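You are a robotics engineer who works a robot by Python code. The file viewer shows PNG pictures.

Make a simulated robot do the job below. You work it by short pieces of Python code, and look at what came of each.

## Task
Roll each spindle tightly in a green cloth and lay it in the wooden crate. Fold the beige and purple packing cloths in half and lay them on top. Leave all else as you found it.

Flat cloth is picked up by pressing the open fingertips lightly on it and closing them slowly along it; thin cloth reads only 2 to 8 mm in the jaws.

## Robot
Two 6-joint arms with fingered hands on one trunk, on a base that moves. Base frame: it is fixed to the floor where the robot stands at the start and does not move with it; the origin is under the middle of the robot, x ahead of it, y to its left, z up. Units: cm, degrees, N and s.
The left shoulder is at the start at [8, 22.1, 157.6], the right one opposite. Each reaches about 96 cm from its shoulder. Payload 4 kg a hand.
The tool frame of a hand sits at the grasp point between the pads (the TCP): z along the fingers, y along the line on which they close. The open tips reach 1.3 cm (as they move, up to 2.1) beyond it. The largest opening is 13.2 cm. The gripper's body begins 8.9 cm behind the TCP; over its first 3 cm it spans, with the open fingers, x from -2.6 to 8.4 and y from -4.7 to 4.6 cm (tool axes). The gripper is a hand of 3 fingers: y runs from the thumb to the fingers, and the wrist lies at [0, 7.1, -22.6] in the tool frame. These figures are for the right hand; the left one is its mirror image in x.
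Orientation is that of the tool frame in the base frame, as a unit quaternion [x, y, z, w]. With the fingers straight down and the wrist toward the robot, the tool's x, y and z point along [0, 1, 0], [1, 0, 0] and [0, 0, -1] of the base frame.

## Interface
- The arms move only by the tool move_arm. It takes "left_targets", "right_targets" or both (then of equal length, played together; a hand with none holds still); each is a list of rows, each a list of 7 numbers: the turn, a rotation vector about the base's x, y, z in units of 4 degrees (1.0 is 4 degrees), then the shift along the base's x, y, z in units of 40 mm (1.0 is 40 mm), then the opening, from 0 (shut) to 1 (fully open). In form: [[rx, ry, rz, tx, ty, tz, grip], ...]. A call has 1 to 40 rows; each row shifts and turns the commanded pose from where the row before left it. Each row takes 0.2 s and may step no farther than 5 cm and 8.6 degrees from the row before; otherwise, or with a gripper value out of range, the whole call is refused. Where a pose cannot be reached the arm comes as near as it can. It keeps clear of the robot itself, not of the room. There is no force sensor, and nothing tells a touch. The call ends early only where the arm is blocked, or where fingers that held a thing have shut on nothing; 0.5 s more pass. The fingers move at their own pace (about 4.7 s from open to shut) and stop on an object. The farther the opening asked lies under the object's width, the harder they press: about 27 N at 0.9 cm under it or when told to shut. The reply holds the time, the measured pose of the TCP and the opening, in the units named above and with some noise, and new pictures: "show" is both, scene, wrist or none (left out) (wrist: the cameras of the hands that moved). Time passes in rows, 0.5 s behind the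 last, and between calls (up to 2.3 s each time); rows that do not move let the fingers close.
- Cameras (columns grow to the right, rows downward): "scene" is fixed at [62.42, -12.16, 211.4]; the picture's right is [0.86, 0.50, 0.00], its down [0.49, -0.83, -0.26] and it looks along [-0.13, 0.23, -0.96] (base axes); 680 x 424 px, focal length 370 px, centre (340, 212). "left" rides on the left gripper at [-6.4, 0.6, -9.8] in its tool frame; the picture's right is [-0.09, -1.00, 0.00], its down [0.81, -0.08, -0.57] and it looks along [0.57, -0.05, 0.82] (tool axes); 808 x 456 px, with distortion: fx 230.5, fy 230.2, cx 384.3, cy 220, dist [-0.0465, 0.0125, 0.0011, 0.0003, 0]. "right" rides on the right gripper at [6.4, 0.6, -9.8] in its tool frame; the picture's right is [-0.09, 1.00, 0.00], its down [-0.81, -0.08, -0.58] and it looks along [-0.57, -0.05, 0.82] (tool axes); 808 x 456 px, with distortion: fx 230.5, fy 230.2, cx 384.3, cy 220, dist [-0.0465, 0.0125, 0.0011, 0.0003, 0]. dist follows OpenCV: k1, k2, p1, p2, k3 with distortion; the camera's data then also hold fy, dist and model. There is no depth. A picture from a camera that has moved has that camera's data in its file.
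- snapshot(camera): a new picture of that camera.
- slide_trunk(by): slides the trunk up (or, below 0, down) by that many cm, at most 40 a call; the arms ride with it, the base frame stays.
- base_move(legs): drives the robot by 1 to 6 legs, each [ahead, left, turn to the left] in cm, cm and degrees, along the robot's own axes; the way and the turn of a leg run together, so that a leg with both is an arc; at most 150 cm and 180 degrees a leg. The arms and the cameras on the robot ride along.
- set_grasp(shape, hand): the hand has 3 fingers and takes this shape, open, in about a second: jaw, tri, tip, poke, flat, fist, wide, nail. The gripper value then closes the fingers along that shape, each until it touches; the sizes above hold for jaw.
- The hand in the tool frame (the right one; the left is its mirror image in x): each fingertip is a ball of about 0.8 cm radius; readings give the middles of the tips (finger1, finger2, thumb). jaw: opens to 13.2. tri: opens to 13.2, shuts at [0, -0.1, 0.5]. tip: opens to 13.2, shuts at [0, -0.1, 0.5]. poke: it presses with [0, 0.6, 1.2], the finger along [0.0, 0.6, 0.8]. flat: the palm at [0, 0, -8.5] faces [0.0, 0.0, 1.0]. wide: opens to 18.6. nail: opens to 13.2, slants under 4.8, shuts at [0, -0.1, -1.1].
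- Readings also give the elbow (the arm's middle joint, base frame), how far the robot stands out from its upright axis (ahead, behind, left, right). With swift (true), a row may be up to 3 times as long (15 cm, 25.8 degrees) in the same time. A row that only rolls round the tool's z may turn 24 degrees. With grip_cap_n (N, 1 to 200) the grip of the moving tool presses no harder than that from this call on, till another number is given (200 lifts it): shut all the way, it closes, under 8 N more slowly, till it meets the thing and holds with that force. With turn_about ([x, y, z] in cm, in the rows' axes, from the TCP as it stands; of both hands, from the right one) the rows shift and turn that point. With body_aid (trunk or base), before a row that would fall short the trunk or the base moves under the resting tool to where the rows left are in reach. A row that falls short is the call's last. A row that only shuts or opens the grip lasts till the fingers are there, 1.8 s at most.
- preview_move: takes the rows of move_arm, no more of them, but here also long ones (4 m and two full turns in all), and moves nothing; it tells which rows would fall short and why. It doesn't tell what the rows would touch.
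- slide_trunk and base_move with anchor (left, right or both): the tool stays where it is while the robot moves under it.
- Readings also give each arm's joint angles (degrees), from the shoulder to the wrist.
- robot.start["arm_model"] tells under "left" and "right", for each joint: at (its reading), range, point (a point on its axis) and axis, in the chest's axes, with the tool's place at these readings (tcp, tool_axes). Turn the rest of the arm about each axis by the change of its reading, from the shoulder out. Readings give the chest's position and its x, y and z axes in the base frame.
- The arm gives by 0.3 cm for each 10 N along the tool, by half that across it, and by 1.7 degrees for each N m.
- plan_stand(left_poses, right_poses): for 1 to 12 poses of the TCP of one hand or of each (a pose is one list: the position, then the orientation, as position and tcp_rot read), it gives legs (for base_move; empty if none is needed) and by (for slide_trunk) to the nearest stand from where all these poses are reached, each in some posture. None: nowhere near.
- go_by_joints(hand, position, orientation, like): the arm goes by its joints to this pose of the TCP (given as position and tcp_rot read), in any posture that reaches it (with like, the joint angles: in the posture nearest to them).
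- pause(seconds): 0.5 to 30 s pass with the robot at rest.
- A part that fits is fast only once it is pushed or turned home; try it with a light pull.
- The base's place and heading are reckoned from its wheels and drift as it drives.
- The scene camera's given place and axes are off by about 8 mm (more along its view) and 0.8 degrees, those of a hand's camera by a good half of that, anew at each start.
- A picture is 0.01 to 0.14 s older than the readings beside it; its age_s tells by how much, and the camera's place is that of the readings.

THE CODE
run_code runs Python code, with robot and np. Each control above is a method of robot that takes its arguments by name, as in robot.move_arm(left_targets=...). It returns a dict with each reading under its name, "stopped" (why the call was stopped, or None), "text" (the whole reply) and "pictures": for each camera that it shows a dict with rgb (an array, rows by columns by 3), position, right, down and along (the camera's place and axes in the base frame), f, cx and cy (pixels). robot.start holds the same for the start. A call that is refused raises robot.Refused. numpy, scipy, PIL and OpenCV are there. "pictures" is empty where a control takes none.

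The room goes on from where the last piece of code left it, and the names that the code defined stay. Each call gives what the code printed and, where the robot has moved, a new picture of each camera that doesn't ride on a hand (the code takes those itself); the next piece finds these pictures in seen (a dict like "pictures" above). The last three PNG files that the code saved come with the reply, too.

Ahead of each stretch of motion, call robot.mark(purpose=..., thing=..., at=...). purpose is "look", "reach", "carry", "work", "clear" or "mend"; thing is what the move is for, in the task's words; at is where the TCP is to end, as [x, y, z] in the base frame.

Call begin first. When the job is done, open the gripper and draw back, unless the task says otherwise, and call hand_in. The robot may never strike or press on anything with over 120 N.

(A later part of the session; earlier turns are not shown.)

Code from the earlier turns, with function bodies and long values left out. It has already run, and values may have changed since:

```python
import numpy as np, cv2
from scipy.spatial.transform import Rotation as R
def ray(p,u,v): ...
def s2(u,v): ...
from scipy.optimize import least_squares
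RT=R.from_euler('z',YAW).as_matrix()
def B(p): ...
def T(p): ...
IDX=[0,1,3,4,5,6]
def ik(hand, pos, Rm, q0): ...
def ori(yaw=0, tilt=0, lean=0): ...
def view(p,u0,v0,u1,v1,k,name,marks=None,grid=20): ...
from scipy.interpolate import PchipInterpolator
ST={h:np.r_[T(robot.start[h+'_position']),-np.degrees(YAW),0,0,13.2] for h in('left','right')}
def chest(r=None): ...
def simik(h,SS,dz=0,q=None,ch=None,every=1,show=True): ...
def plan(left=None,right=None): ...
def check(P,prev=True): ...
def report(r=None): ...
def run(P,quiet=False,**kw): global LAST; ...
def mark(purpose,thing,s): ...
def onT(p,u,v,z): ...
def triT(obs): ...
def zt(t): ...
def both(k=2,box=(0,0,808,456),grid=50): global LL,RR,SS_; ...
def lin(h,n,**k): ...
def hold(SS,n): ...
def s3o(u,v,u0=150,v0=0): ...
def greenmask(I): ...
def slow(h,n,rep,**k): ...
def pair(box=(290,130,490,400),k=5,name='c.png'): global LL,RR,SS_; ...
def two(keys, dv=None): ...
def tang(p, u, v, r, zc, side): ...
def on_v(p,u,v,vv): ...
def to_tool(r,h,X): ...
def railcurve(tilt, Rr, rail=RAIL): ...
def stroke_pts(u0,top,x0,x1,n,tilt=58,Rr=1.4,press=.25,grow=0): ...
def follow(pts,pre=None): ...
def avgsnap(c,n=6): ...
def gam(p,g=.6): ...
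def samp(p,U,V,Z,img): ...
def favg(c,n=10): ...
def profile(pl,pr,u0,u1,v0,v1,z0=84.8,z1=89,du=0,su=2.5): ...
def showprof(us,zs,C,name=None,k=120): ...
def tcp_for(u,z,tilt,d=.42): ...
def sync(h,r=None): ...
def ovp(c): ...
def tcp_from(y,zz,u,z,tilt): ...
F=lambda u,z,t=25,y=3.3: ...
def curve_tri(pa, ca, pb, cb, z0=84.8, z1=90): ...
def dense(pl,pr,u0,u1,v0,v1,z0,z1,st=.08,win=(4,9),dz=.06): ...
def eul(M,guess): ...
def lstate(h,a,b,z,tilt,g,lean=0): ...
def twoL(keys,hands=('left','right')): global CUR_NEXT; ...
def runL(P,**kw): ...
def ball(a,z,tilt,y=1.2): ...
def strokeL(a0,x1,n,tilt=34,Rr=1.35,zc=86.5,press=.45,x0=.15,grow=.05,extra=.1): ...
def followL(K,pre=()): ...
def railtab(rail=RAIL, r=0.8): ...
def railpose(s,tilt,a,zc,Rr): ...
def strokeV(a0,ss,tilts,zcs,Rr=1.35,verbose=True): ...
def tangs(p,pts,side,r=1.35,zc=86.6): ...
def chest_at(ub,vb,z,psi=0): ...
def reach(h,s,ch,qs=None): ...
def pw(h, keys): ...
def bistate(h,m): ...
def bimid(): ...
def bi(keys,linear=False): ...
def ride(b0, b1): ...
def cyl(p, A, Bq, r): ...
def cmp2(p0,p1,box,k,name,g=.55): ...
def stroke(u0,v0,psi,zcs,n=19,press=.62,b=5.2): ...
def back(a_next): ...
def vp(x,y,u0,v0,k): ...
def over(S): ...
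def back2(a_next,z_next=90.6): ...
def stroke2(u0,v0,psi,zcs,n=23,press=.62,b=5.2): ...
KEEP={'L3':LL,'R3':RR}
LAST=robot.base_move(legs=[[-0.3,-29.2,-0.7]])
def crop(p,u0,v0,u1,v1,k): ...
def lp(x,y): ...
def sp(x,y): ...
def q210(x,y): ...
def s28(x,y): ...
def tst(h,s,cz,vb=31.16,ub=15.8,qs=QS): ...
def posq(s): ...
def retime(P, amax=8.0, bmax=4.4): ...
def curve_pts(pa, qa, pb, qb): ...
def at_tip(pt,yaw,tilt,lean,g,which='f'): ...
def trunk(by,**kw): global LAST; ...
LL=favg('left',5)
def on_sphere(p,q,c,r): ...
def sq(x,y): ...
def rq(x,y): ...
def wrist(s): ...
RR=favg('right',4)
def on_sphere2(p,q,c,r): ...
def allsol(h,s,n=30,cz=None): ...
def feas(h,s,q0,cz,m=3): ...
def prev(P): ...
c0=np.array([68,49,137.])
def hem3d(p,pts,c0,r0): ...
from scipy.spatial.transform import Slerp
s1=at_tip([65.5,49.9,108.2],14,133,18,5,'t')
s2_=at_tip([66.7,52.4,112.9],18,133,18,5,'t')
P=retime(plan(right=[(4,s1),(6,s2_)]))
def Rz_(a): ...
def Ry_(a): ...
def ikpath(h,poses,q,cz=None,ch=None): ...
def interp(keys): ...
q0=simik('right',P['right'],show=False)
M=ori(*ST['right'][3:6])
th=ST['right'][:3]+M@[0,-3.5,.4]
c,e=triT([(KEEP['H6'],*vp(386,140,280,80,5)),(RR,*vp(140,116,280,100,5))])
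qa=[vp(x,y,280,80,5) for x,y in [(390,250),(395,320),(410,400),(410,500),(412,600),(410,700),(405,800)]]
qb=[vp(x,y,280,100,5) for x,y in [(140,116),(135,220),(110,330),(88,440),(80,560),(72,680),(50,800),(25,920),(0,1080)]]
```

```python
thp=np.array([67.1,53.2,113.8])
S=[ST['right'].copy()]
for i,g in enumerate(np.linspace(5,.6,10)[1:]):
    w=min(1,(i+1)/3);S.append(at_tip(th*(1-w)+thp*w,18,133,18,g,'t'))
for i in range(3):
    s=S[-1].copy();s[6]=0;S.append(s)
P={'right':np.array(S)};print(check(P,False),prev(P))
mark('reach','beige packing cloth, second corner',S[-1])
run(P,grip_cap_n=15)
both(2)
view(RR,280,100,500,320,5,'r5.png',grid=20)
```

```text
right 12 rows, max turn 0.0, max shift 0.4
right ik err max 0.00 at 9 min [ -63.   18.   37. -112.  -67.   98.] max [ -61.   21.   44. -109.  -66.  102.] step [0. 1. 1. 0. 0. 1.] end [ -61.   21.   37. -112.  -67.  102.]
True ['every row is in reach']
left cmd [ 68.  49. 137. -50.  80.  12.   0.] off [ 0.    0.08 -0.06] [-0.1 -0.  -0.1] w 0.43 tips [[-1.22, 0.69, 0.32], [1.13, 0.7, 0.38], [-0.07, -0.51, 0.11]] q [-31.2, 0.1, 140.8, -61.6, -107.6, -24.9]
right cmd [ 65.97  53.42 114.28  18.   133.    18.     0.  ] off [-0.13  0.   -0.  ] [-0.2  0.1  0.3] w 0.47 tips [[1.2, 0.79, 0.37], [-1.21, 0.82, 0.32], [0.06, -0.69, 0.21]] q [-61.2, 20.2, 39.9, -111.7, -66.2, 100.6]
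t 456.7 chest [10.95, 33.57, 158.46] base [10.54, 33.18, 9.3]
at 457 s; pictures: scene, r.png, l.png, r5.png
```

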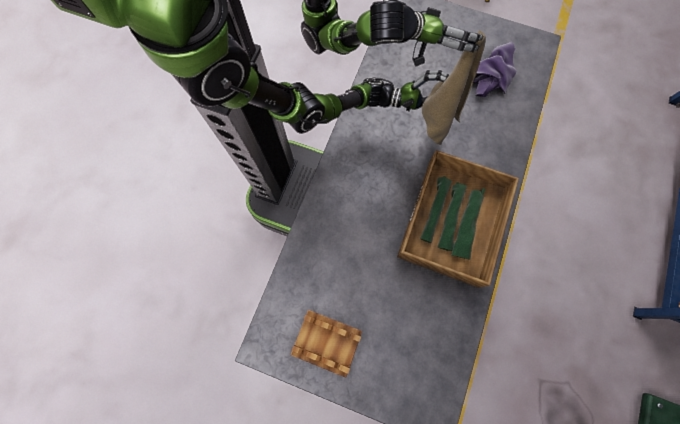

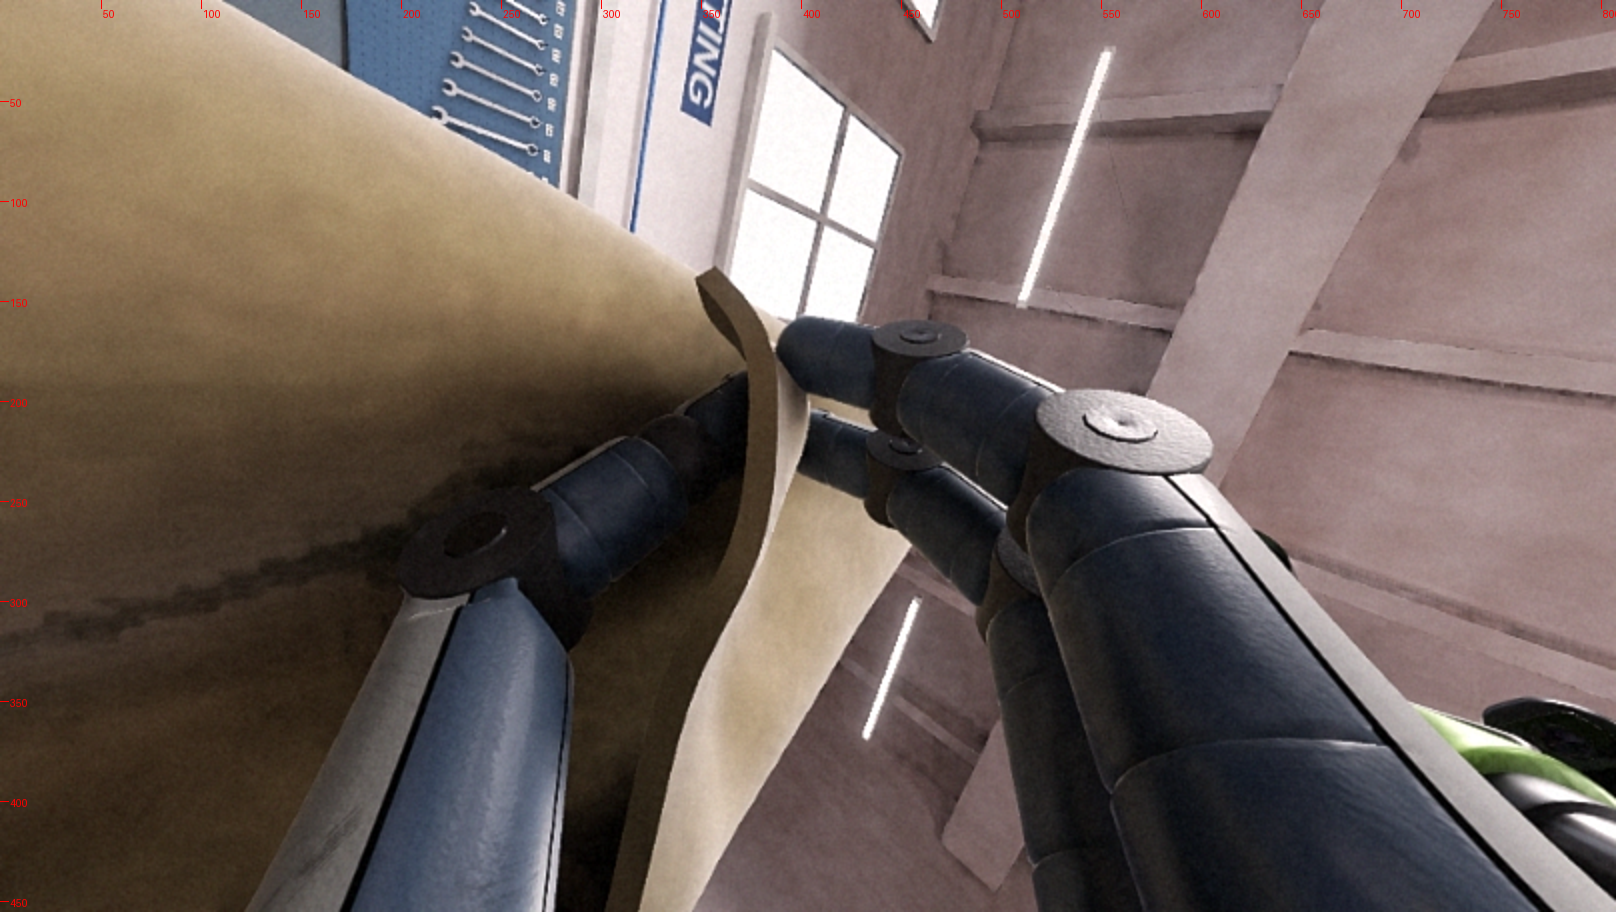

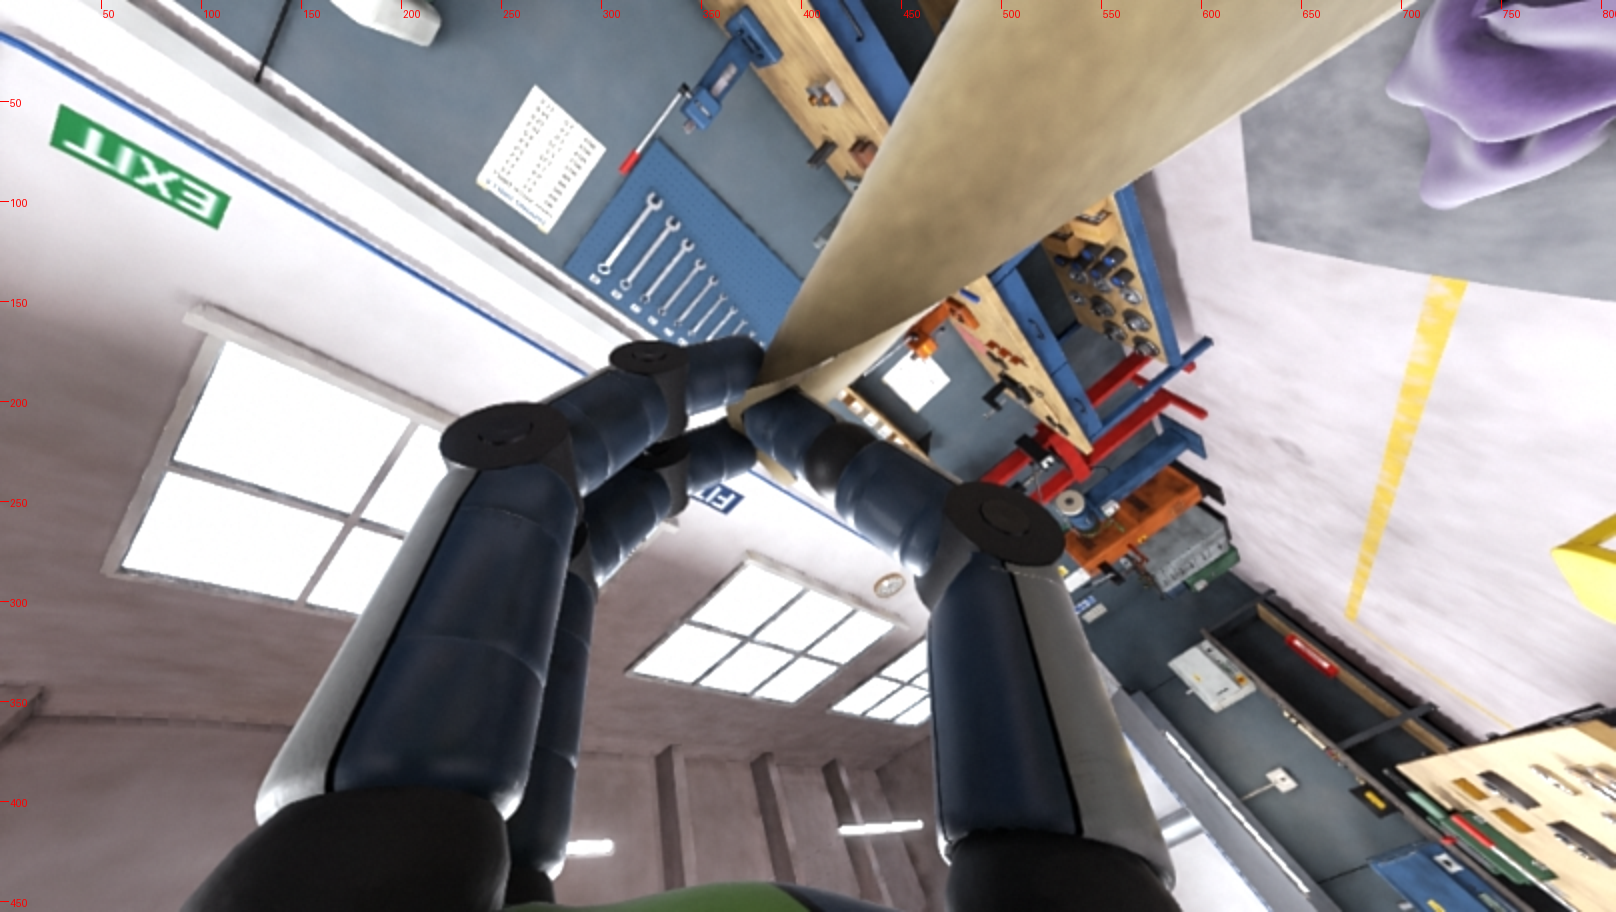

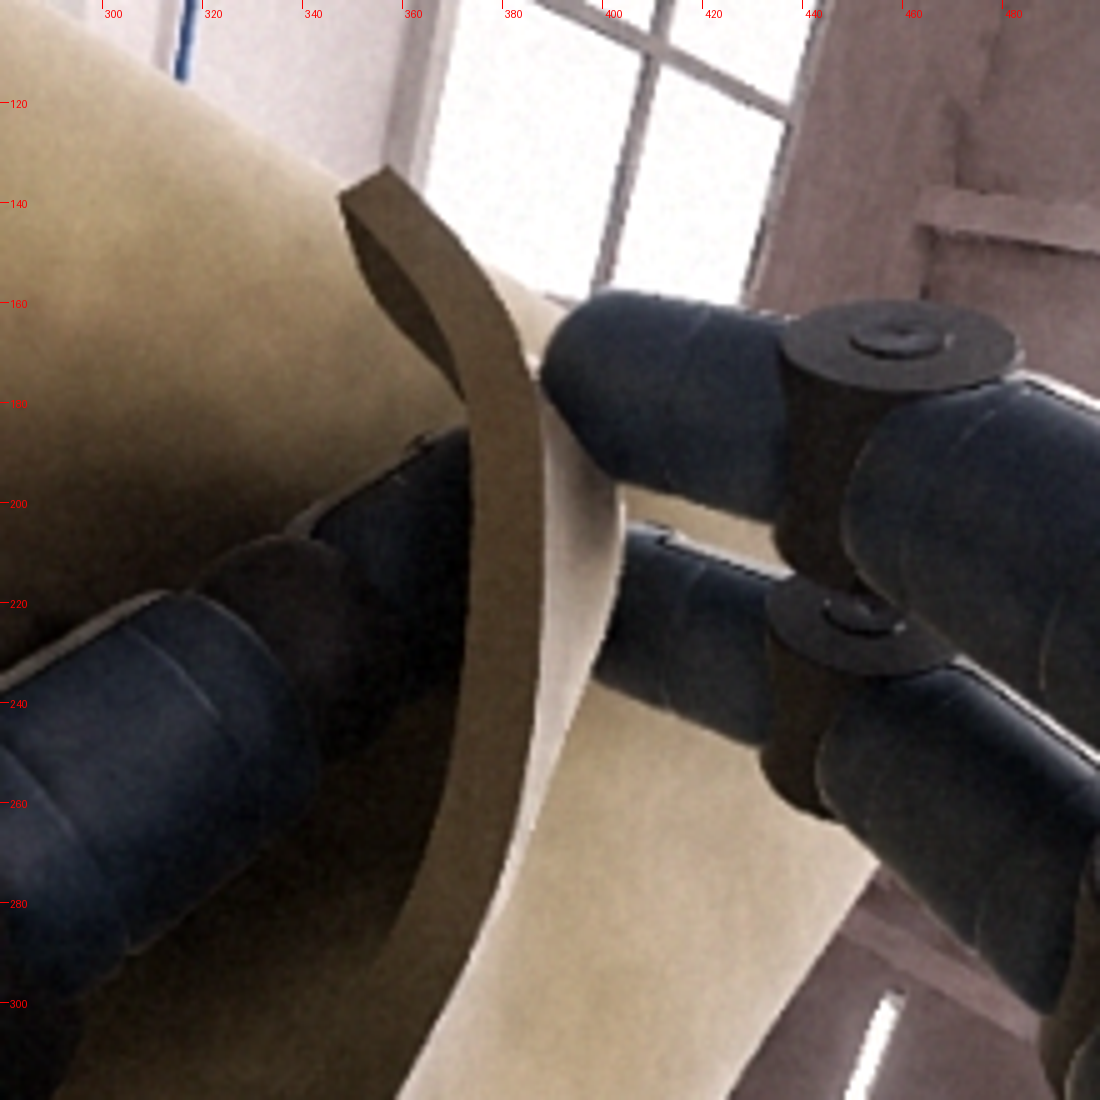

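```python
def M2e(M,e0):
    best=None
    for x0 in (e0,[0,90,0],[90,90,45],[180,-40,0],[90,0,45]):
        r=least_squares(lambda x:R.from_matrix(ori(*x)@M.T).as_rotvec(),np.array(x0,float))
        if best is None or r.cost<best.cost: best=r
        if r.cost<1e-12: break
    return best.x
def toS(h,ps,Ms,gs=None):
    S=[];e=ST[h][3:6]
    for i,(p,M) in enumerate(zip(ps,Ms)):
        e=M2e(M,e);S.append(np.r_[p,e,ST[h][6] if gs is None else gs[i]])
    return np.array(S)
def ease(n,a=.25):
    # trapezoid speed profile
    t=(np.arange(n)+.5)/n;w=np.minimum(1,np.minimum(t,1-t)/a);w=np.maximum(w,.25);return np.r_[0,np.cumsum(w)]/w.sum()
def slerp(M0,M1,t): return Slerp([0,1],R.from_matrix([M0,M1]))(np.clip(t,0,1)).as_matrix()
def Mof(h): return ori(*ST[h][3:6])
MLh=ori(0,100,0);MRh=Ry_(42)@Rz_(120)@ori(0,55,0)
n=26;t=ease(n)
pL=PchipInterpolator([0,.5,1],np.array([ST['left'][:3],[64,48,135],[54,42.7,129]]))(t)
d0=ST['right'][:3]-ST['left'][:3]
dd=PchipInterpolator([0,.3,.65,1],np.array([d0,[-10,-1,-20],[-9,-15,-13],[0,-23.3,0]]))(t)
rad=np.interp(t,[0,.3,.7,1],[np.linalg.norm(d0),22.3,22.3,23.3]);dd*=(rad/np.linalg.norm(dd,axis=1))[:,None]
P={'left':toS('left',pL,slerp(Mof('left'),MLh,t)),'right':toS('right',pL+dd,slerp(Mof('right'),MRh,t))}
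print(check(P,False),prev(P))
print(wrist(P['right'][-1]),wrist(P['left'][-1]),MRh.round(2))
```

```text
left 26 rows, max turn 2.8, max shift 1.5
left ik err max 1.07 at 16 min [ -57.  -40.  140.  -62. -107.  -25.] max [-29.   1. 147. -40. -70.  59.] step [3. 3. 1. 2. 3. 5.] end [-57. -40. 144. -50. -70.  59.]
right 26 rows, max turn 5.1, max shift 2.8
right ik err max 1.61 at 22 min [ -64.  -36.   38. -112. -115. -119.] max [  9.  21. 147.  25. -32. 102.] step [ 8.  6.  9. 19. 12. 24.] end [   8.   -1.  147.   21. -115. -119.]
True ['left hand would fall short: row 11, 12, 13, 14, 15, 16, 18 (row 11: joint 3 at its end (1 is at the shoulder); short by 0.4 cm and 2.0 degrees; another posture of the arm reaches the last pose; with body_aid the robot looks for a place from which the rows are in reach)', 'right hand would fall short: row 19, 20, 21, 22, 23, 24, 25, 26 (row 19: joint 3 at its end (1 is at the shoulder); short by 1.3 cm and 3.0 degrees; no clear posture reaches the last pose from here; it does with the base -7.1 cm ahead and 7.1 to the left; it does with the tool turned by [15.0, 2.0, 2.0] degrees about the base axes; with body_aid the robot looks for a place from which the rows are in reach)']
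[ 46.8   6.9 147.8] [ 30.5  42.7 132.1] [[-0.64 -0.76  0.08]
 [-0.5   0.5   0.71]
 [-0.58  0.42 -0.7 ]]
at 459 s; pictures: scene
```

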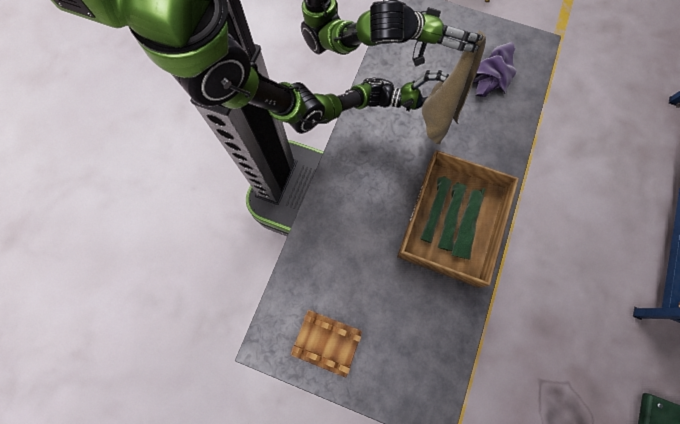

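```python
def ik1(h,p,M,q,ch=None):
    c,A=ch or chest();return ik(h,A.T@(B(np.array(p,float))-c),A.T@RT@M,q)
qR0=np.array([5,0,0,120,15,-95,-100.]);qL0=np.array([-40,-30,0,130,-30,-60,40.])
for p in ([50,19.4,123],[54,19.4,124],[48,19.4,120]):
    print('right',p)
    for az in (60,75,90,105,120):
        row=[]
        for tl,ry in ((90,0),(90,20),(70,0),(70,20),(70,40),(55,40)):
            q,e=ik1('right',p,Ry_(ry)@Rz_(az)@ori(0,tl,0),qR0);row.append('%3d/%4d%s'%(q[3],q[5],'*' if e>.05 else ' '))
        print('  ',az,row)
for p in ([50,42.7,123],[54,42.7,124],[48,42.7,120]):
    print('left',p)
    for az in (0,-15,-30,-45):
        row=[]
        for tl in (70,80,90,100,110):
            q,e=ik1('left',p,Rz_(az)@ori(0,tl,0),qL0);row.append('%3d/%4d%s'%(q[3],q[5],'*' if e>.05 else ' '))
        print('  ',az,row)
```

```text
right [50, 19.4, 123]
   60 ['136/-102 ', '131/ -88 ', '146/-111 ', '145/ -87 ', '138/ -69 ', '146/ -59*']
   75 ['130/-113 ', '129/-101 ', '141/-114*', '142/-100 ', '140/ -81 ', '146/ -72*']
   90 ['124/-114*', '125/-111 ', '136/-114*', '139/-111 ', '141/ -91 ', '146/ -83*']
   105 ['118/-114*', '122/-114*', '132/-114*', '136/-114*', '141/-101 ', '146/ -94*']
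   120 ['113/-114*', '120/-114*', '128/-114*', '134/-114*', '141/-110 ', '146/-103*']
right [54, 19.4, 124]
   60 ['134/-100 ', '129/ -85 ', '143/-113 ', '143/ -88 ', '137/ -66 ', '146/ -64 ']
   75 ['127/-112 ', '126/ -98 ', '137/-114*', '139/-101 ', '138/ -80 ', '146/ -76*']
   90 ['120/-114*', '122/-109 ', '132/-114*', '135/-111 ', '138/ -92 ', '146/ -87*']
   105 ['114/-114*', '118/-114*', '126/-114*', '132/-114*', '137/-102 ', '146/ -96 ']
   120 ['108/-114*', '115/-114*', '122/-114*', '129/-114*', '136/-111 ', '145/-104 ']
right [48, 19.4, 120]
   60 ['133/-100 ', '127/ -89 ', '144/-105 ', '141/ -84 ', '134/ -71 ', '143/ -55 ']
   75 ['128/-112 ', '126/-100 ', '139/-114*', '140/ -96 ', '136/ -80 ', '145/ -67 ']
   90 ['122/-114*', '123/-109 ', '135/-114*', '138/-106 ', '138/ -88 ', '146/ -76*']
   105 ['117/-114*', '121/-114*', '131/-114*', '135/-114 ', '139/ -96 ', '146/ -85*']
   120 ['112/-114*', '119/-114*', '127/-114*', '133/-114*', '140/-104 ', '146/ -94*']
left [50, 42.7, 123]
   0 ['146/ -96*', '146/ -86*', '141/ -80 ', '135/ -76 ', '128/ -74 ']
   -15 ['146/ -70*', '146/ -60*', '144/ -51 ', '137/ -41 ', '130/ -36 ']
   -30 ['146/ -71*', '146/ -61*', '144/ -52 ', '137/ -43 ', '130/ -38 ']
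   -45 ['146/ -96*', '146/ -87*', '141/ -81 ', '135/ -77 ', '128/ -74 ']
left [54, 42.7, 124]
   0 ['146/ -96*', '146/ -83*', '142/ -72 ', '135/ -64 ', '128/ -59 ']
   -15 ['146/ -76*', '146/ -63*', '144/ -50 ', '138/ -34 ', '131/ -21 ']
   -30 ['146/ -84*', '146/ -70*', '143/ -58 ', '137/ -46 ', '130/ -37 ']
   -45 ['146/-101*', '145/ -90 ', '140/ -81 ', '134/ -74 ', '127/ -69 ']
left [48, 42.7, 120]
   0 ['146/ -92*', '143/ -86 ', '137/ -83 ', '130/ -83 ', '122/ -81 ']
   -15 ['146/ -70*', '145/ -62 ', '139/ -54 ', '132/ -52 ', '125/ -51 ']
   -30 ['146/ -66*', '146/ -57 ', '139/ -46 ', '132/ -42 ', '125/ -40 ']
   -45 ['146/ -89*', '143/ -82 ', '137/ -80 ', '130/ -79 ', '123/ -78 ']
at 459 s; pictures: none, as the robot has not moved
```

```python
MLh=ori(0,102,0);MRh=Ry_(38)@Rz_(100)@ori(0,80,0)
n=26;t=ease(n)
pL=PchipInterpolator([0,.5,1],np.array([ST['left'][:3],[66,47,132],[54,42.7,126]]))(t)
dd=PchipInterpolator([0,.3,.65,1],np.array([d0,[-10,-1,-20],[-9,-15,-13],[0,-23.3,0]]))(t)
rad=np.interp(t,[0,.3,.7,1],[np.linalg.norm(d0),22.3,22.3,23.3]);dd*=(rad/np.linalg.norm(dd,axis=1))[:,None]
P={'left':toS('left',pL,slerp(Mof('left'),MLh,np.minimum(1,t*1.15))),'right':toS('right',pL+dd,slerp(Mof('right'),MRh,t))}
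print(check(P,False),prev(P))
print(np.c_[P['left'][::3,:3],P['right'][::3,:3]].round(1))
```

```text
left 26 rows, max turn 3.3, max shift 1.7
left ik err max 0.00 at 20 min [ -57.  -40.  138.  -62. -107.  -25.] max [-28.   1. 143. -34. -57.  66.] step [4. 3. 1. 4. 4. 8.] end [-57. -40. 138. -54. -65.  66.]
right 26 rows, max turn 4.2, max shift 2.8
right ik err max 0.00 at 0 min [ -63.  -31.   38. -112. -106. -117.] max [ 23.  21. 133.  55.  -6. 102.] step [10.  5.  8. 75. 13. 79.] end [  23.   -9.  133.   50. -106. -113.]
True ["right hand would fall short: row 13, 14, 15 (row 13: the arm can't take that pose from this posture; short by 0.6 cm and 1.0 degrees; another posture of the arm reaches the last pose; with body_aid the robot looks for a place from which the rows are in reach)"]
[[ 68.   49.  137.   66.   53.4 114.3]
 [ 68.   48.9 136.6  64.2  52.9 114.2]
 [ 67.8  48.6 135.6  60.4  51.  114.2]
 [ 67.2  48.  134.1  57.2  47.  114.2]
 [ 66.3  47.3 132.5  56.   40.3 114. ]
 [ 64.9  46.4 130.9  55.3  32.6 116.1]
 [ 61.7  45.2 129.1  53.8  26.8 118.9]
 [ 57.5  43.8 127.4  53.6  21.7 122.6]
 [ 54.8  43.  126.3  53.9  19.8 125.2]]
at 459 s; pictures: scene
```

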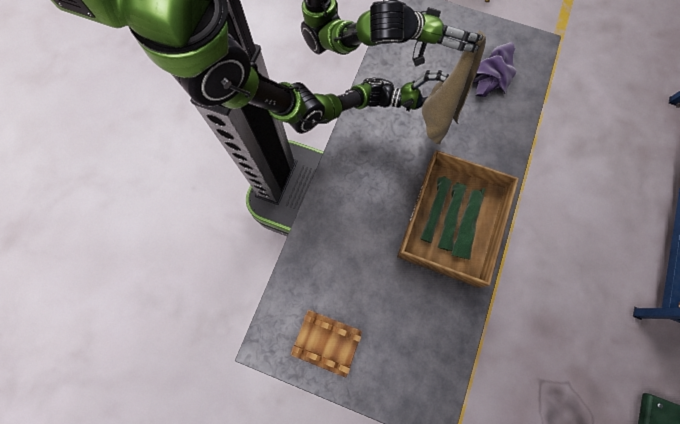

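```python
Ms=slerp(Mof('right'),MRh,t)
Ms=[Ry_(-24*np.sin(np.pi*x)**1.5)@M for x,M in zip(t,Ms)]
P={'left':toS('left',pL,slerp(Mof('left'),MLh,np.minimum(1,t*1.15))),'right':toS('right',pL+dd,Ms)}
print(check(P,False),prev(P))
```

```text
left 26 rows, max turn 3.3, max shift 1.7
left ik err max 0.00 at 20 min [ -57.  -40.  138.  -62. -107.  -25.] max [-28.   1. 143. -34. -57.  66.] step [4. 3. 1. 4. 4. 8.] end [-57. -40. 138. -54. -65.  66.]
right 26 rows, max turn 6.3, max shift 2.8
right ik err max 0.00 at 24 min [ -64.  -28.   38. -112. -106. -114.] max [ 23.  21. 133.  50. -33. 102.] step [10.  6. 10. 20.  9. 24.] end [  23.   -9.  133.   50. -106. -113.]
True ['every row is in reach']
at 459 s; pictures: scene
```

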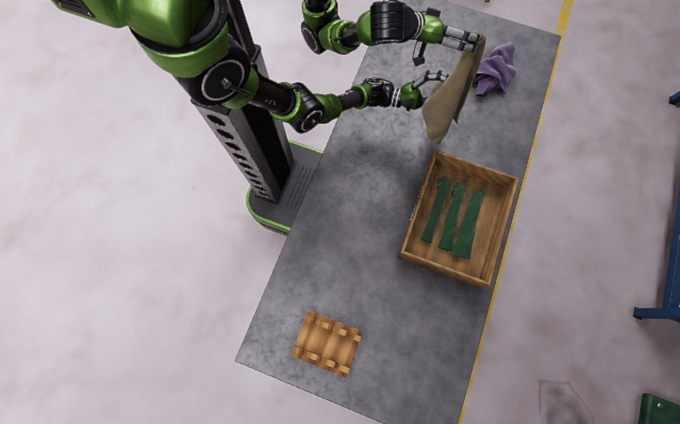

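```python
mark('work','beige packing cloth: spread it between the hands',P['right'][-1])
run(P,grip_cap_n=15)
both(2)
view(SS_,280,40,520,260,5,'s.png',grid=20)
```

```text
left cmd [ 54.   42.7 126.    0.  102.   -0.    0. ] off [-0.03  0.06 -0.04] [-0.  0.  0.] w 0.43 tips [[-1.22, 0.69, 0.32], [1.13, 0.7, 0.38], [-0.03, -0.31, 0.04]] q [-58.3, -40.8, 138.2, -54.9, -66.0, 66.7]
right cmd [ 54.    19.4  126.   135.44  -6.56  75.89   0.  ] off [-0.12 -0.1   0.05] [-0.1  0.2  0.2] w 0.39 tips [[1.2, 0.79, 0.37], [-1.23, 0.74, 0.42], [0.06, -0.69, 0.21]] q [22.8, -9.1, 133.3, 49.7, -106.8, -113.5]
t 465.0 chest [10.84, 33.45, 158.46] base [10.54, 33.18, 9.3]
at 465 s; pictures: scene, r.png, l.png, s.png
```

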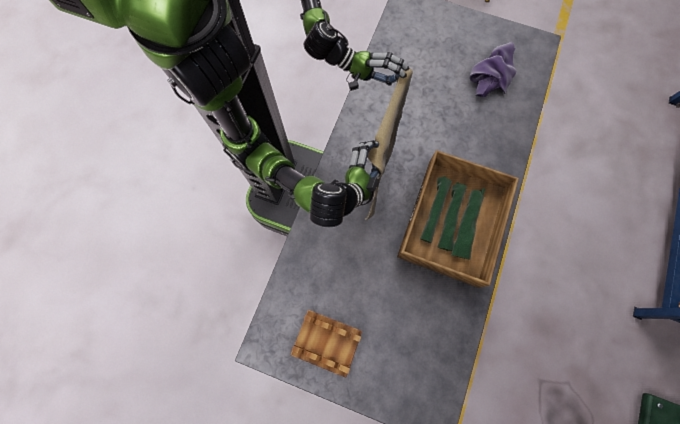

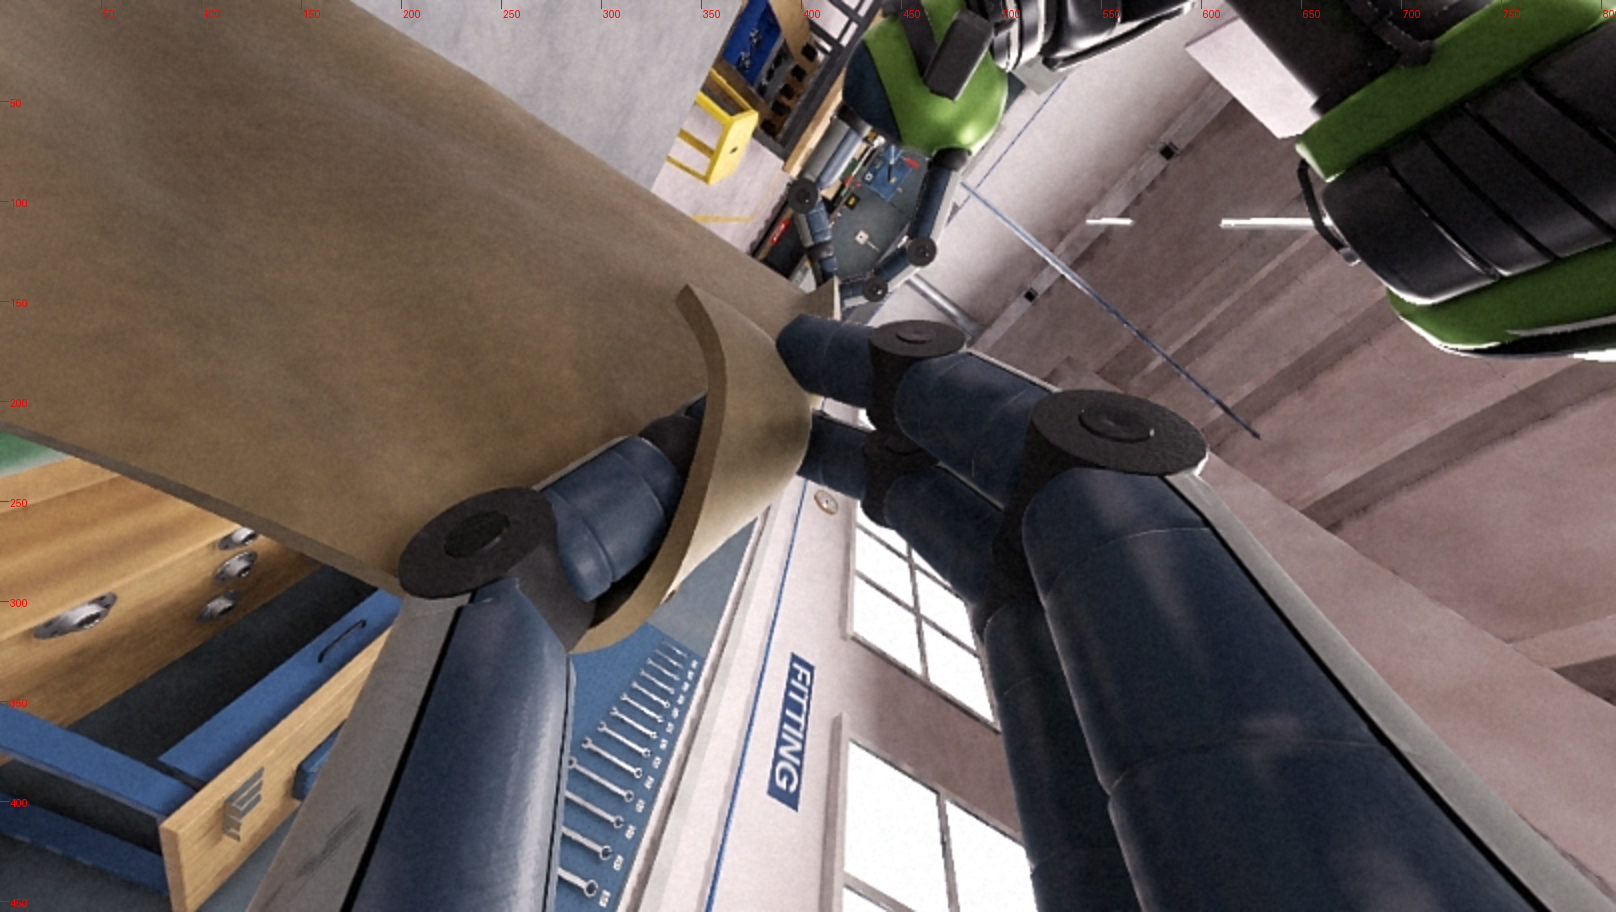

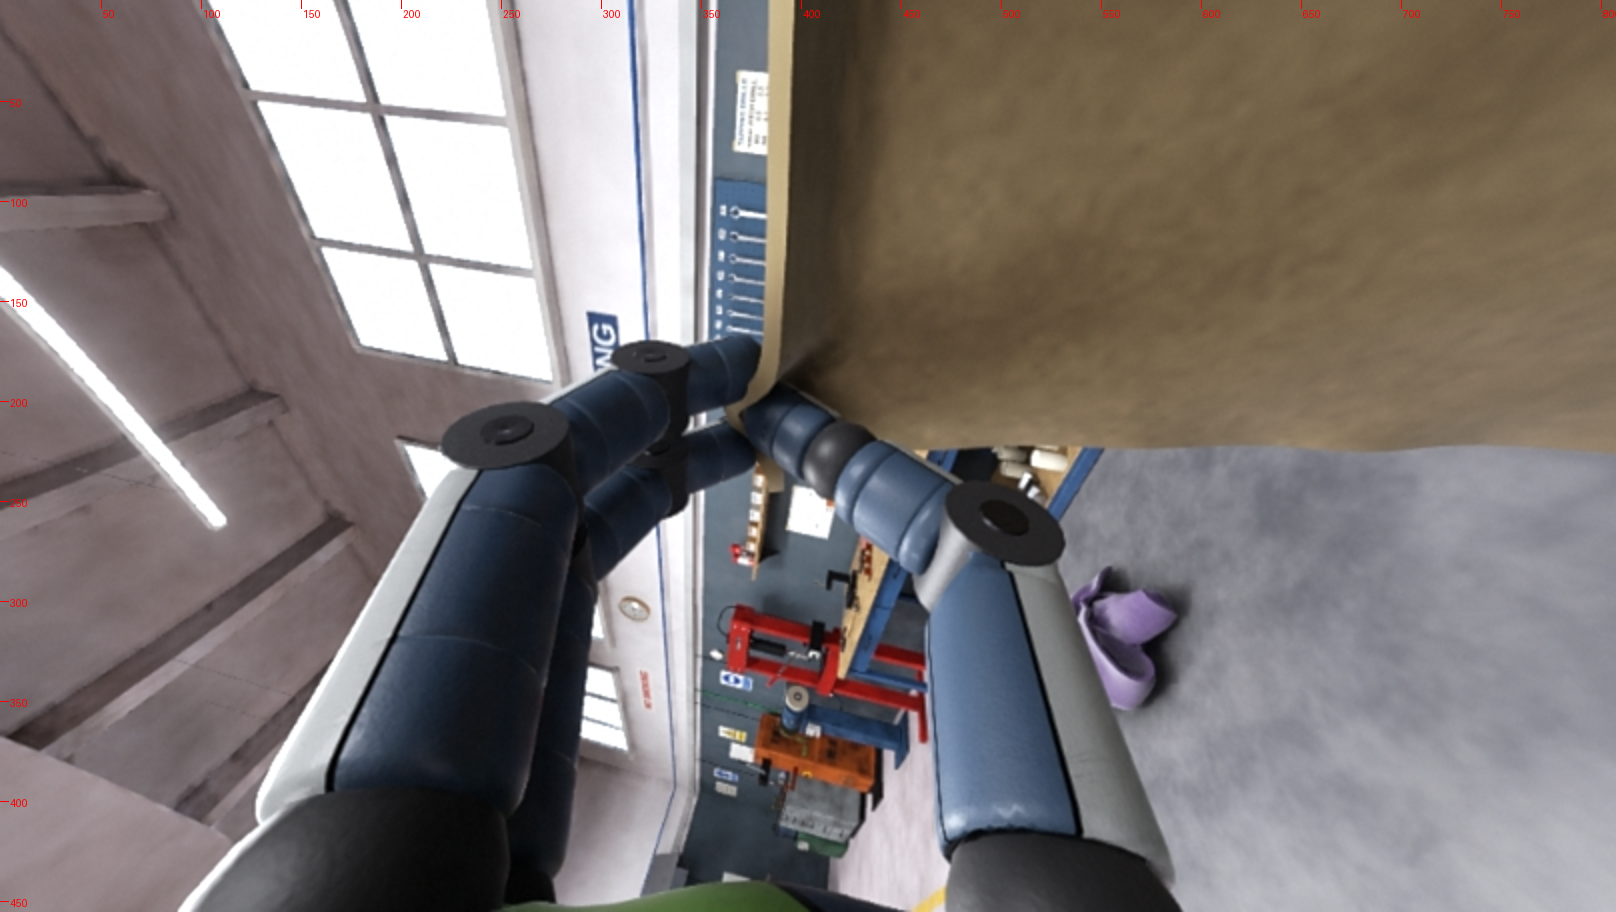

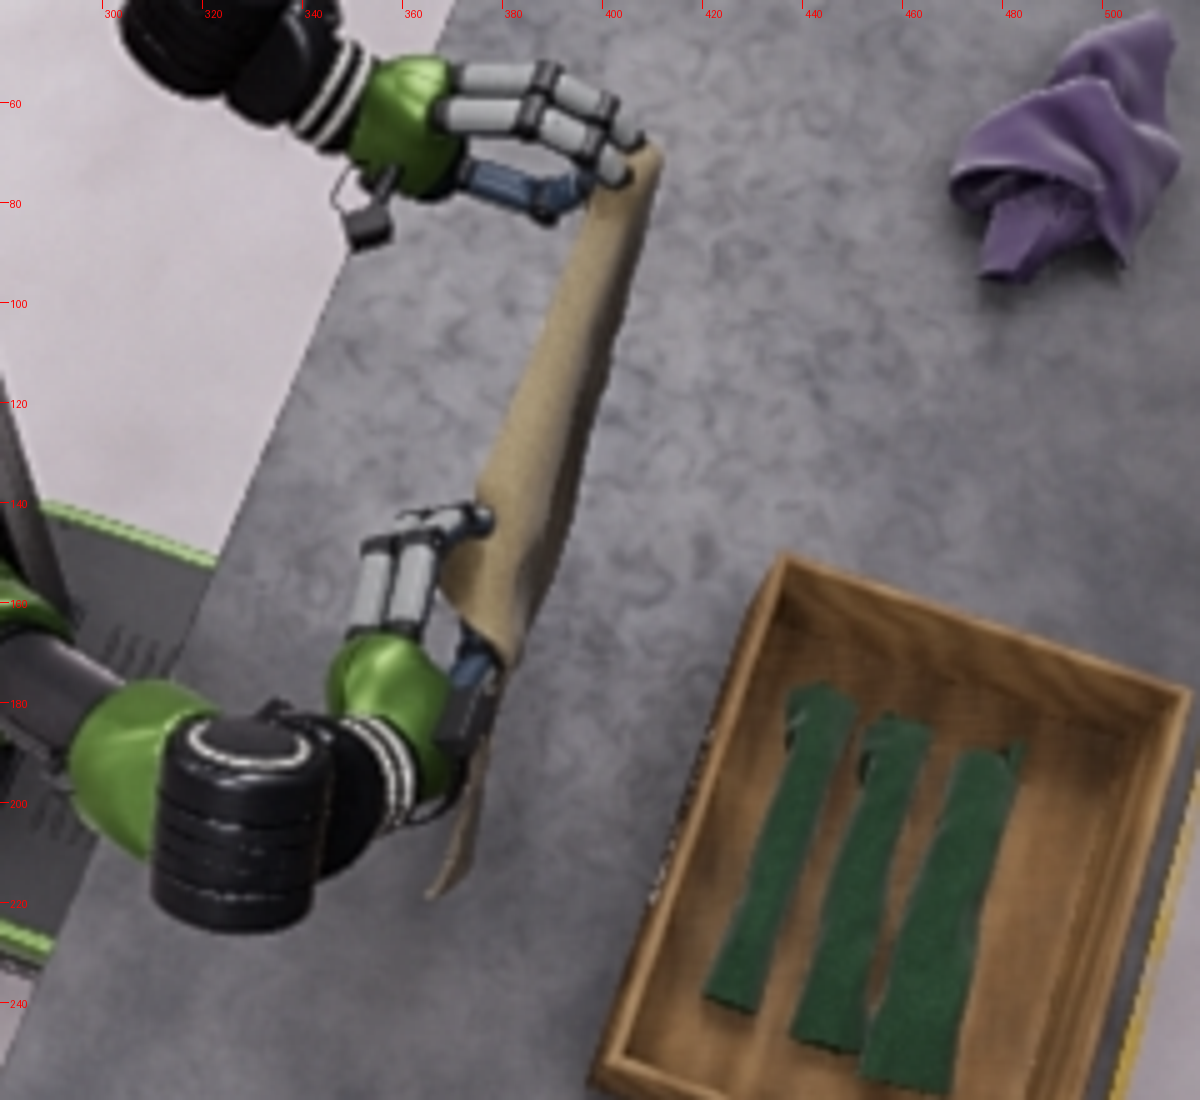

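```python
KEEP['S1']=(LL,RR,SS_)
for z in (85,88,91,94,97,100): print(z,onT(SS_,*vp(430,897,280,40,5),z).round(1))
# left camera: left hem direction
for q in [(900,448),(1200,446),(1610,452)]:
    o,d=ray(LL,*s2(*q));o=T(o);d=T(d);print(q,[(o+d*(u-o[0])/d[0]).round(1).tolist() for u in (55,56.5,58)])
for q in [(400,585),(200,500),(0,425)]:
    o,d=ray(RR,*s2(*q));o=T(o);d=T(d);print('R',q,[(o+d*(u-o[0])/d[0]).round(1).tolist() for u in (55,56.5,58)])
for q in [(780,270),(600,150),(370,0)]:
    o,d=ray(RR,*s2(*q));o=T(o);d=T(d);print('R left hem',q,[(o+d*(v-o[1])/d[1]).round(1).tolist() for v in (45,46)])
view(LL,330,140,450,280,8,'l.png',grid=20)
```

```text
85 [57.8 11.5 85. ]
88 [57.9 10.8 88. ]
91 [58. 10. 91.]
94 [58.   9.2 94. ]
97 [58.1  8.4 97. ]
100 [ 58.1   7.7 100. ]
(900, 448) [[55.0, 43.4, 122.1], [56.5, 44.3, 121.8], [58.0, 45.3, 121.6]]
(1200, 446) [[55.0, 41.7, 115.5], [56.5, 42.4, 114.2], [58.0, 43.1, 113.0]]
(1610, 452) [[55.0, 40.2, 109.1], [56.5, 40.7, 106.9], [58.0, 41.2, 104.8]]
R (400, 585) [[55.0, 12.7, 123.3], [56.5, 13.5, 122.9], [58.0, 14.3, 122.4]]
R (200, 500) [[55.0, 12.5, 121.6], [56.5, 13.2, 120.6], [58.0, 13.9, 119.6]]
R (0, 425) [[55.0, 12.2, 120.3], [56.5, 12.9, 118.9], [58.0, 13.5, 117.5]]
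R left hem (780, 270) [[55.9, 45.0, 122.1], [56.1, 46.0, 122.1]]
R left hem (600, 150) [[56.7, 45.0, 106.9], [56.9, 46.0, 106.4]]
R left hem (370, 0) [[57.8, 45.0, 88.5], [58.1, 46.0, 87.5]]
at 465 s; pictures: l.png
```

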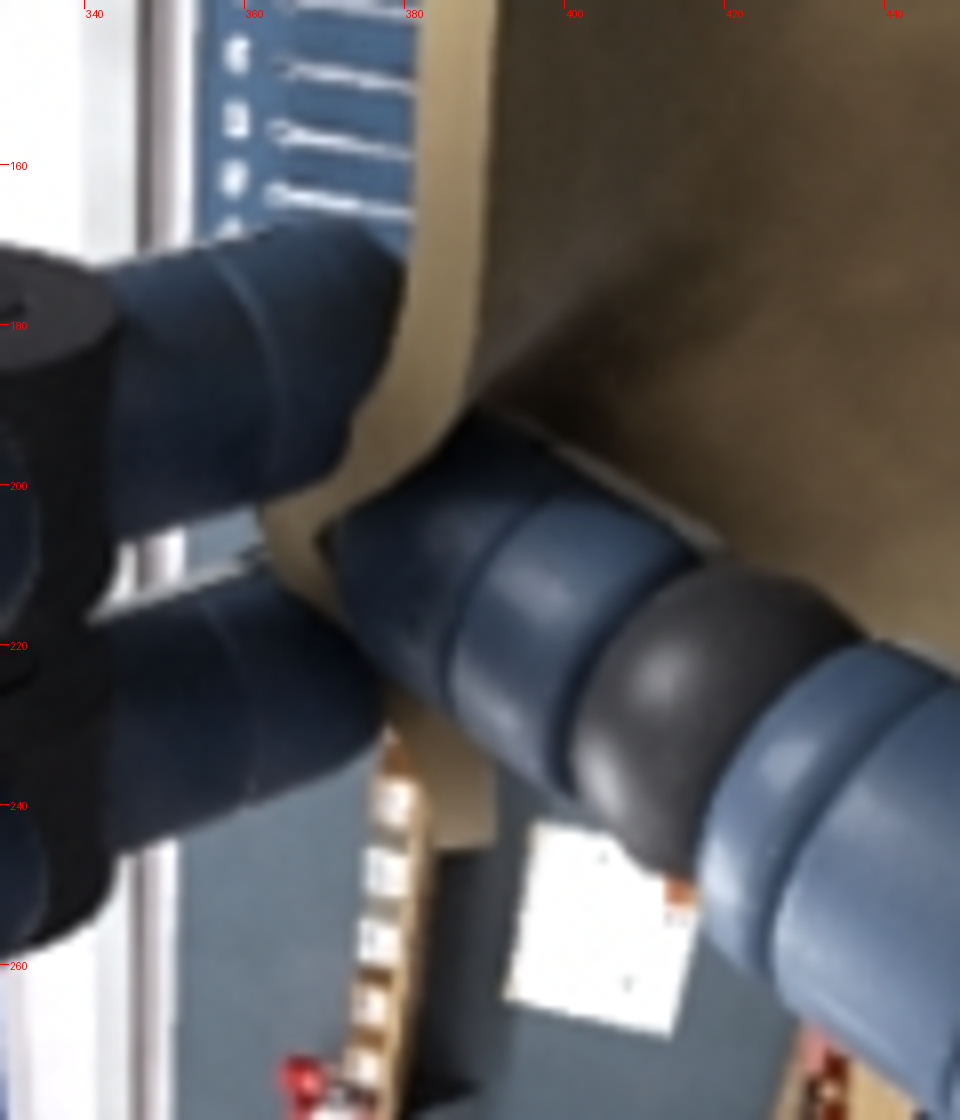

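```python
X,e=triT([(KEEP['H5'],*s2(176,716)),(KEEP['H5s'],*vp(455,822,390,60,10))]);print(X,e,np.linalg.norm(X-c0))
for z in (90,95,100,105):
    X=onT(KEEP['H5s'],*vp(680,665,390,60,10),z);print(z,X.round(1),np.linalg.norm(X-c0).round(1))
# best right attitude at several places
for p in ([48,19,121],[52,19,121],[56,19,115],[60,19,108],[62,19,104],[54,19,97],[46,19,88]):
    print('right',p)
    for az in (110,125,140):
        row=[]
        for tl,ry in ((80,20),(70,10),(70,25),(60,10),(60,25),(50,0),(50,15),(50,30)):
            q,e=ik1('right',p,Ry_(ry)@Rz_(az)@ori(0,tl,0),qR0);row.append('%3d/%4d%s'%(q[3],q[5],'*' if e>.05 else ' '))
        print('  ',az,row)
```

```text
[71.68 47.84 87.68] [0.51, 0.51] 49.470702440939725
90 [77.  54.9 90. ] 48.2
95 [76.3 51.8 95. ] 42.9
100 [ 75.6  48.7 100. ] 37.8
105 [ 75.   45.5 105. ] 32.9
right [48, 19, 121]
   110 ['129/-114*', '133/-114*', '137/-114*', '139/-114*', '143/-112 ', '142/-114*', '145/-114*', '146/-104*']
   125 ['127/-114*', '131/-114*', '136/-114*', '137/-114*', '141/-114*', '139/-114*', '143/-114*', '146/-110*']
   140 ['127/-114*', '129/-114*', '135/-114*', '135/-114*', '141/-114*', '137/-114*', '142/-114*', '146/-113*']
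right [52, 19, 121]
   110 ['123/-114*', '127/-114*', '131/-114 ', '133/-114*', '138/-112 ', '135/-114*', '140/-114*', '145/-104 ']
   125 ['121/-114*', '124/-114*', '129/-114*', '130/-114*', '135/-114*', '132/-114*', '137/-114*', '143/-109 ']
   140 ['119/-114*', '122/-114*', '128/-114*', '128/-114*', '134/-114*', '130/-114*', '136/-114*', '141/-114 ']
right [56, 19, 115]
   110 ['108/-110 ', '111/-114*', '118/-104 ', '118/-114*', '125/-101 ', '120/-114*', '126/-110 ', '133/ -93 ']
   125 ['104/-114*', '107/-114*', '115/-111 ', '114/-114*', '122/-107 ', '116/-114*', '123/-113 ', '131/ -98 ']
   140 ['102/-114*', '104/-114*', '112/-114*', '111/-114*', '119/-112 ', '112/-114*', '119/-114*', '129/-102 ']
right [60, 19, 108]
   110 [' 91/ -99 ', ' 95/-104 ', '102/ -93 ', '102/-103 ', '110/ -90 ', '102/-110 ', '111/ -97 ', '118/ -81 ']
   125 [' 86/-105 ', ' 88/-108 ', ' 99/ -99 ', ' 97/-107 ', '107/ -95 ', ' 96/-111 ', '108/-100 ', '116/ -85 ']
   140 [' 81/-109 ', ' 82/-111 ', ' 96/-104 ', ' 92/-109 ', '104/ -99 ', ' 91/-112 ', '104/-102 ', '115/ -89 ']
right [62, 19, 104]
   110 [' 80/ -93 ', ' 84/ -97 ', ' 92/ -87 ', ' 92/ -96 ', '101/ -83 ', ' 92/-103 ', '102/ -91 ', '109/ -75 ']
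   125 [' 75/ -98 ', ' 77/-101 ', ' 89/ -92 ', ' 87/ -99 ', ' 98/ -88 ', ' 86/-104 ', ' 99/ -93 ', '108/ -79 ']
   140 [' 69/-102 ', ' 70/-104 ', ' 86/ -96 ', ' 82/-102 ', ' 95/ -92 ', ' 81/-104 ', ' 95/ -95 ', '106/ -82 ']
right [54, 19, 97]
   110 [' 79/ -86 ', ' 84/ -89 ', ' 91/ -78 ', ' 93/ -87 ', '100/ -73 ', ' 94/ -93 ', '103/ -79 ', '107/ -61 ']
   125 [' 76/ -91 ', ' 79/ -94 ', ' 90/ -84 ', ' 89/ -91 ', ' 98/ -78 ', ' 89/ -95 ', '100/ -82 ', '107/ -66 ']
   140 [' 73/ -95 ', ' 74/ -97 ', ' 88/ -88 ', ' 85/ -93 ', ' 97/ -82 ', ' 85/ -96 ', ' 98/ -85 ', '106/ -70 ']
right [46, 19, 88]
   110 [' 67/ -76 ', ' 74/ -77 ', ' 80/ -67 ', ' 84/ -72 ', ' 89/ -59 ', ' 87/ -78 ', ' 93/ -62 ', ' 96/ -44 ']
   125 [' 66/ -79 ', ' 71/ -80 ', ' 81/ -70 ', ' 81/ -76 ', ' 90/ -63 ', ' 83/ -80 ', ' 92/ -66 ', ' 97/ -48 ']
   140 [' 65/ -82 ', ' 67/ -83 ', ' 81/ -74 ', ' 79/ -79 ', ' 90/ -66 ', ' 79/ -81 ', ' 91/ -69 ', ' 98/ -52 ']
at 465 s; pictures: none, as the robot has not moved
```

```python
print(LAST['robot x, y, heading'],T(np.r_[LAST['robot x, y, heading'][:2],0]))
mark('work','beige packing cloth: bring it to the table edge for folding',[29,42.7,126])
LAST=robot.base_move(legs=[[-25,0,0]])
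print(LAST['text'][:600])
for h in ST: sync(h)
report()
both(2)
view(SS_,180,20,420,260,5,'s.png',grid=20)
```

```text
[10.54, 33.18, 9.3] [15.5191983  31.16341579  0.        ]
clock: 467.6
left_position: [20.83, 46.21, 125.96]
left_tcp_rot: [0.409, 0.477, 0.59, 0.507]
left_width: 0.43
left_shape: jaw
left_fingertips: [[-1.22, 0.69, 0.32], [1.13, 0.7, 0.38], [-0.03, -0.31, 0.04]]
left_joint angles: [-58.2, -40.8, 0.0, 138.0, -54.9, -65.9, 66.8]
left_elbow: [-24.8, 68.6, 127.6]
right_position: [24.23, 23.01, 126.11]
right_tcp_rot: [-0.328, 0.717, 0.596, 0.149]
right_width: 0.39
right_shape: jaw
right_fingertips: [[1.2, 0.79, 0.37], [-1.23, 0.74, 0.42], [0.06, -0.69, 0.21]]
right_joint angles: [22.9, -9.1, 0.0, 133.3, 49.7, -106.7, -113.5]
right_elbow: [-5.7, 9.2, 120.
left cmd [ 27.69  42.46 125.96   0.09 102.14  -0.13   0.  ] off [0. 0. 0.] [0. 0. 0.] w 0.43 tips [[-1.22, 0.69, 0.32], [1.13, 0.7, 0.38], [-0.03, -0.31, 0.04]] q [-58.2, -40.8, 138.0, -54.9, -65.9, 66.8]
right cmd [ 27.48  19.01 126.11 135.52  -6.7   75.75   0.  ] off [0. 0. 0.] [-0.  0.  0.] w 0.39 tips [[1.2, 0.79, 0.37], [-1.23, 0.74, 0.42], [0.06, -0.69, 0.21]] q [22.9, -9.1, 133.3, 49.7, -106.7, -113.5]
t 467.6 chest [-15.21, 29.23, 158.46] base [-14.59, 29.24, 9.4]
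at 468 s; pictures: scene, r.png, l.png, s.png
```

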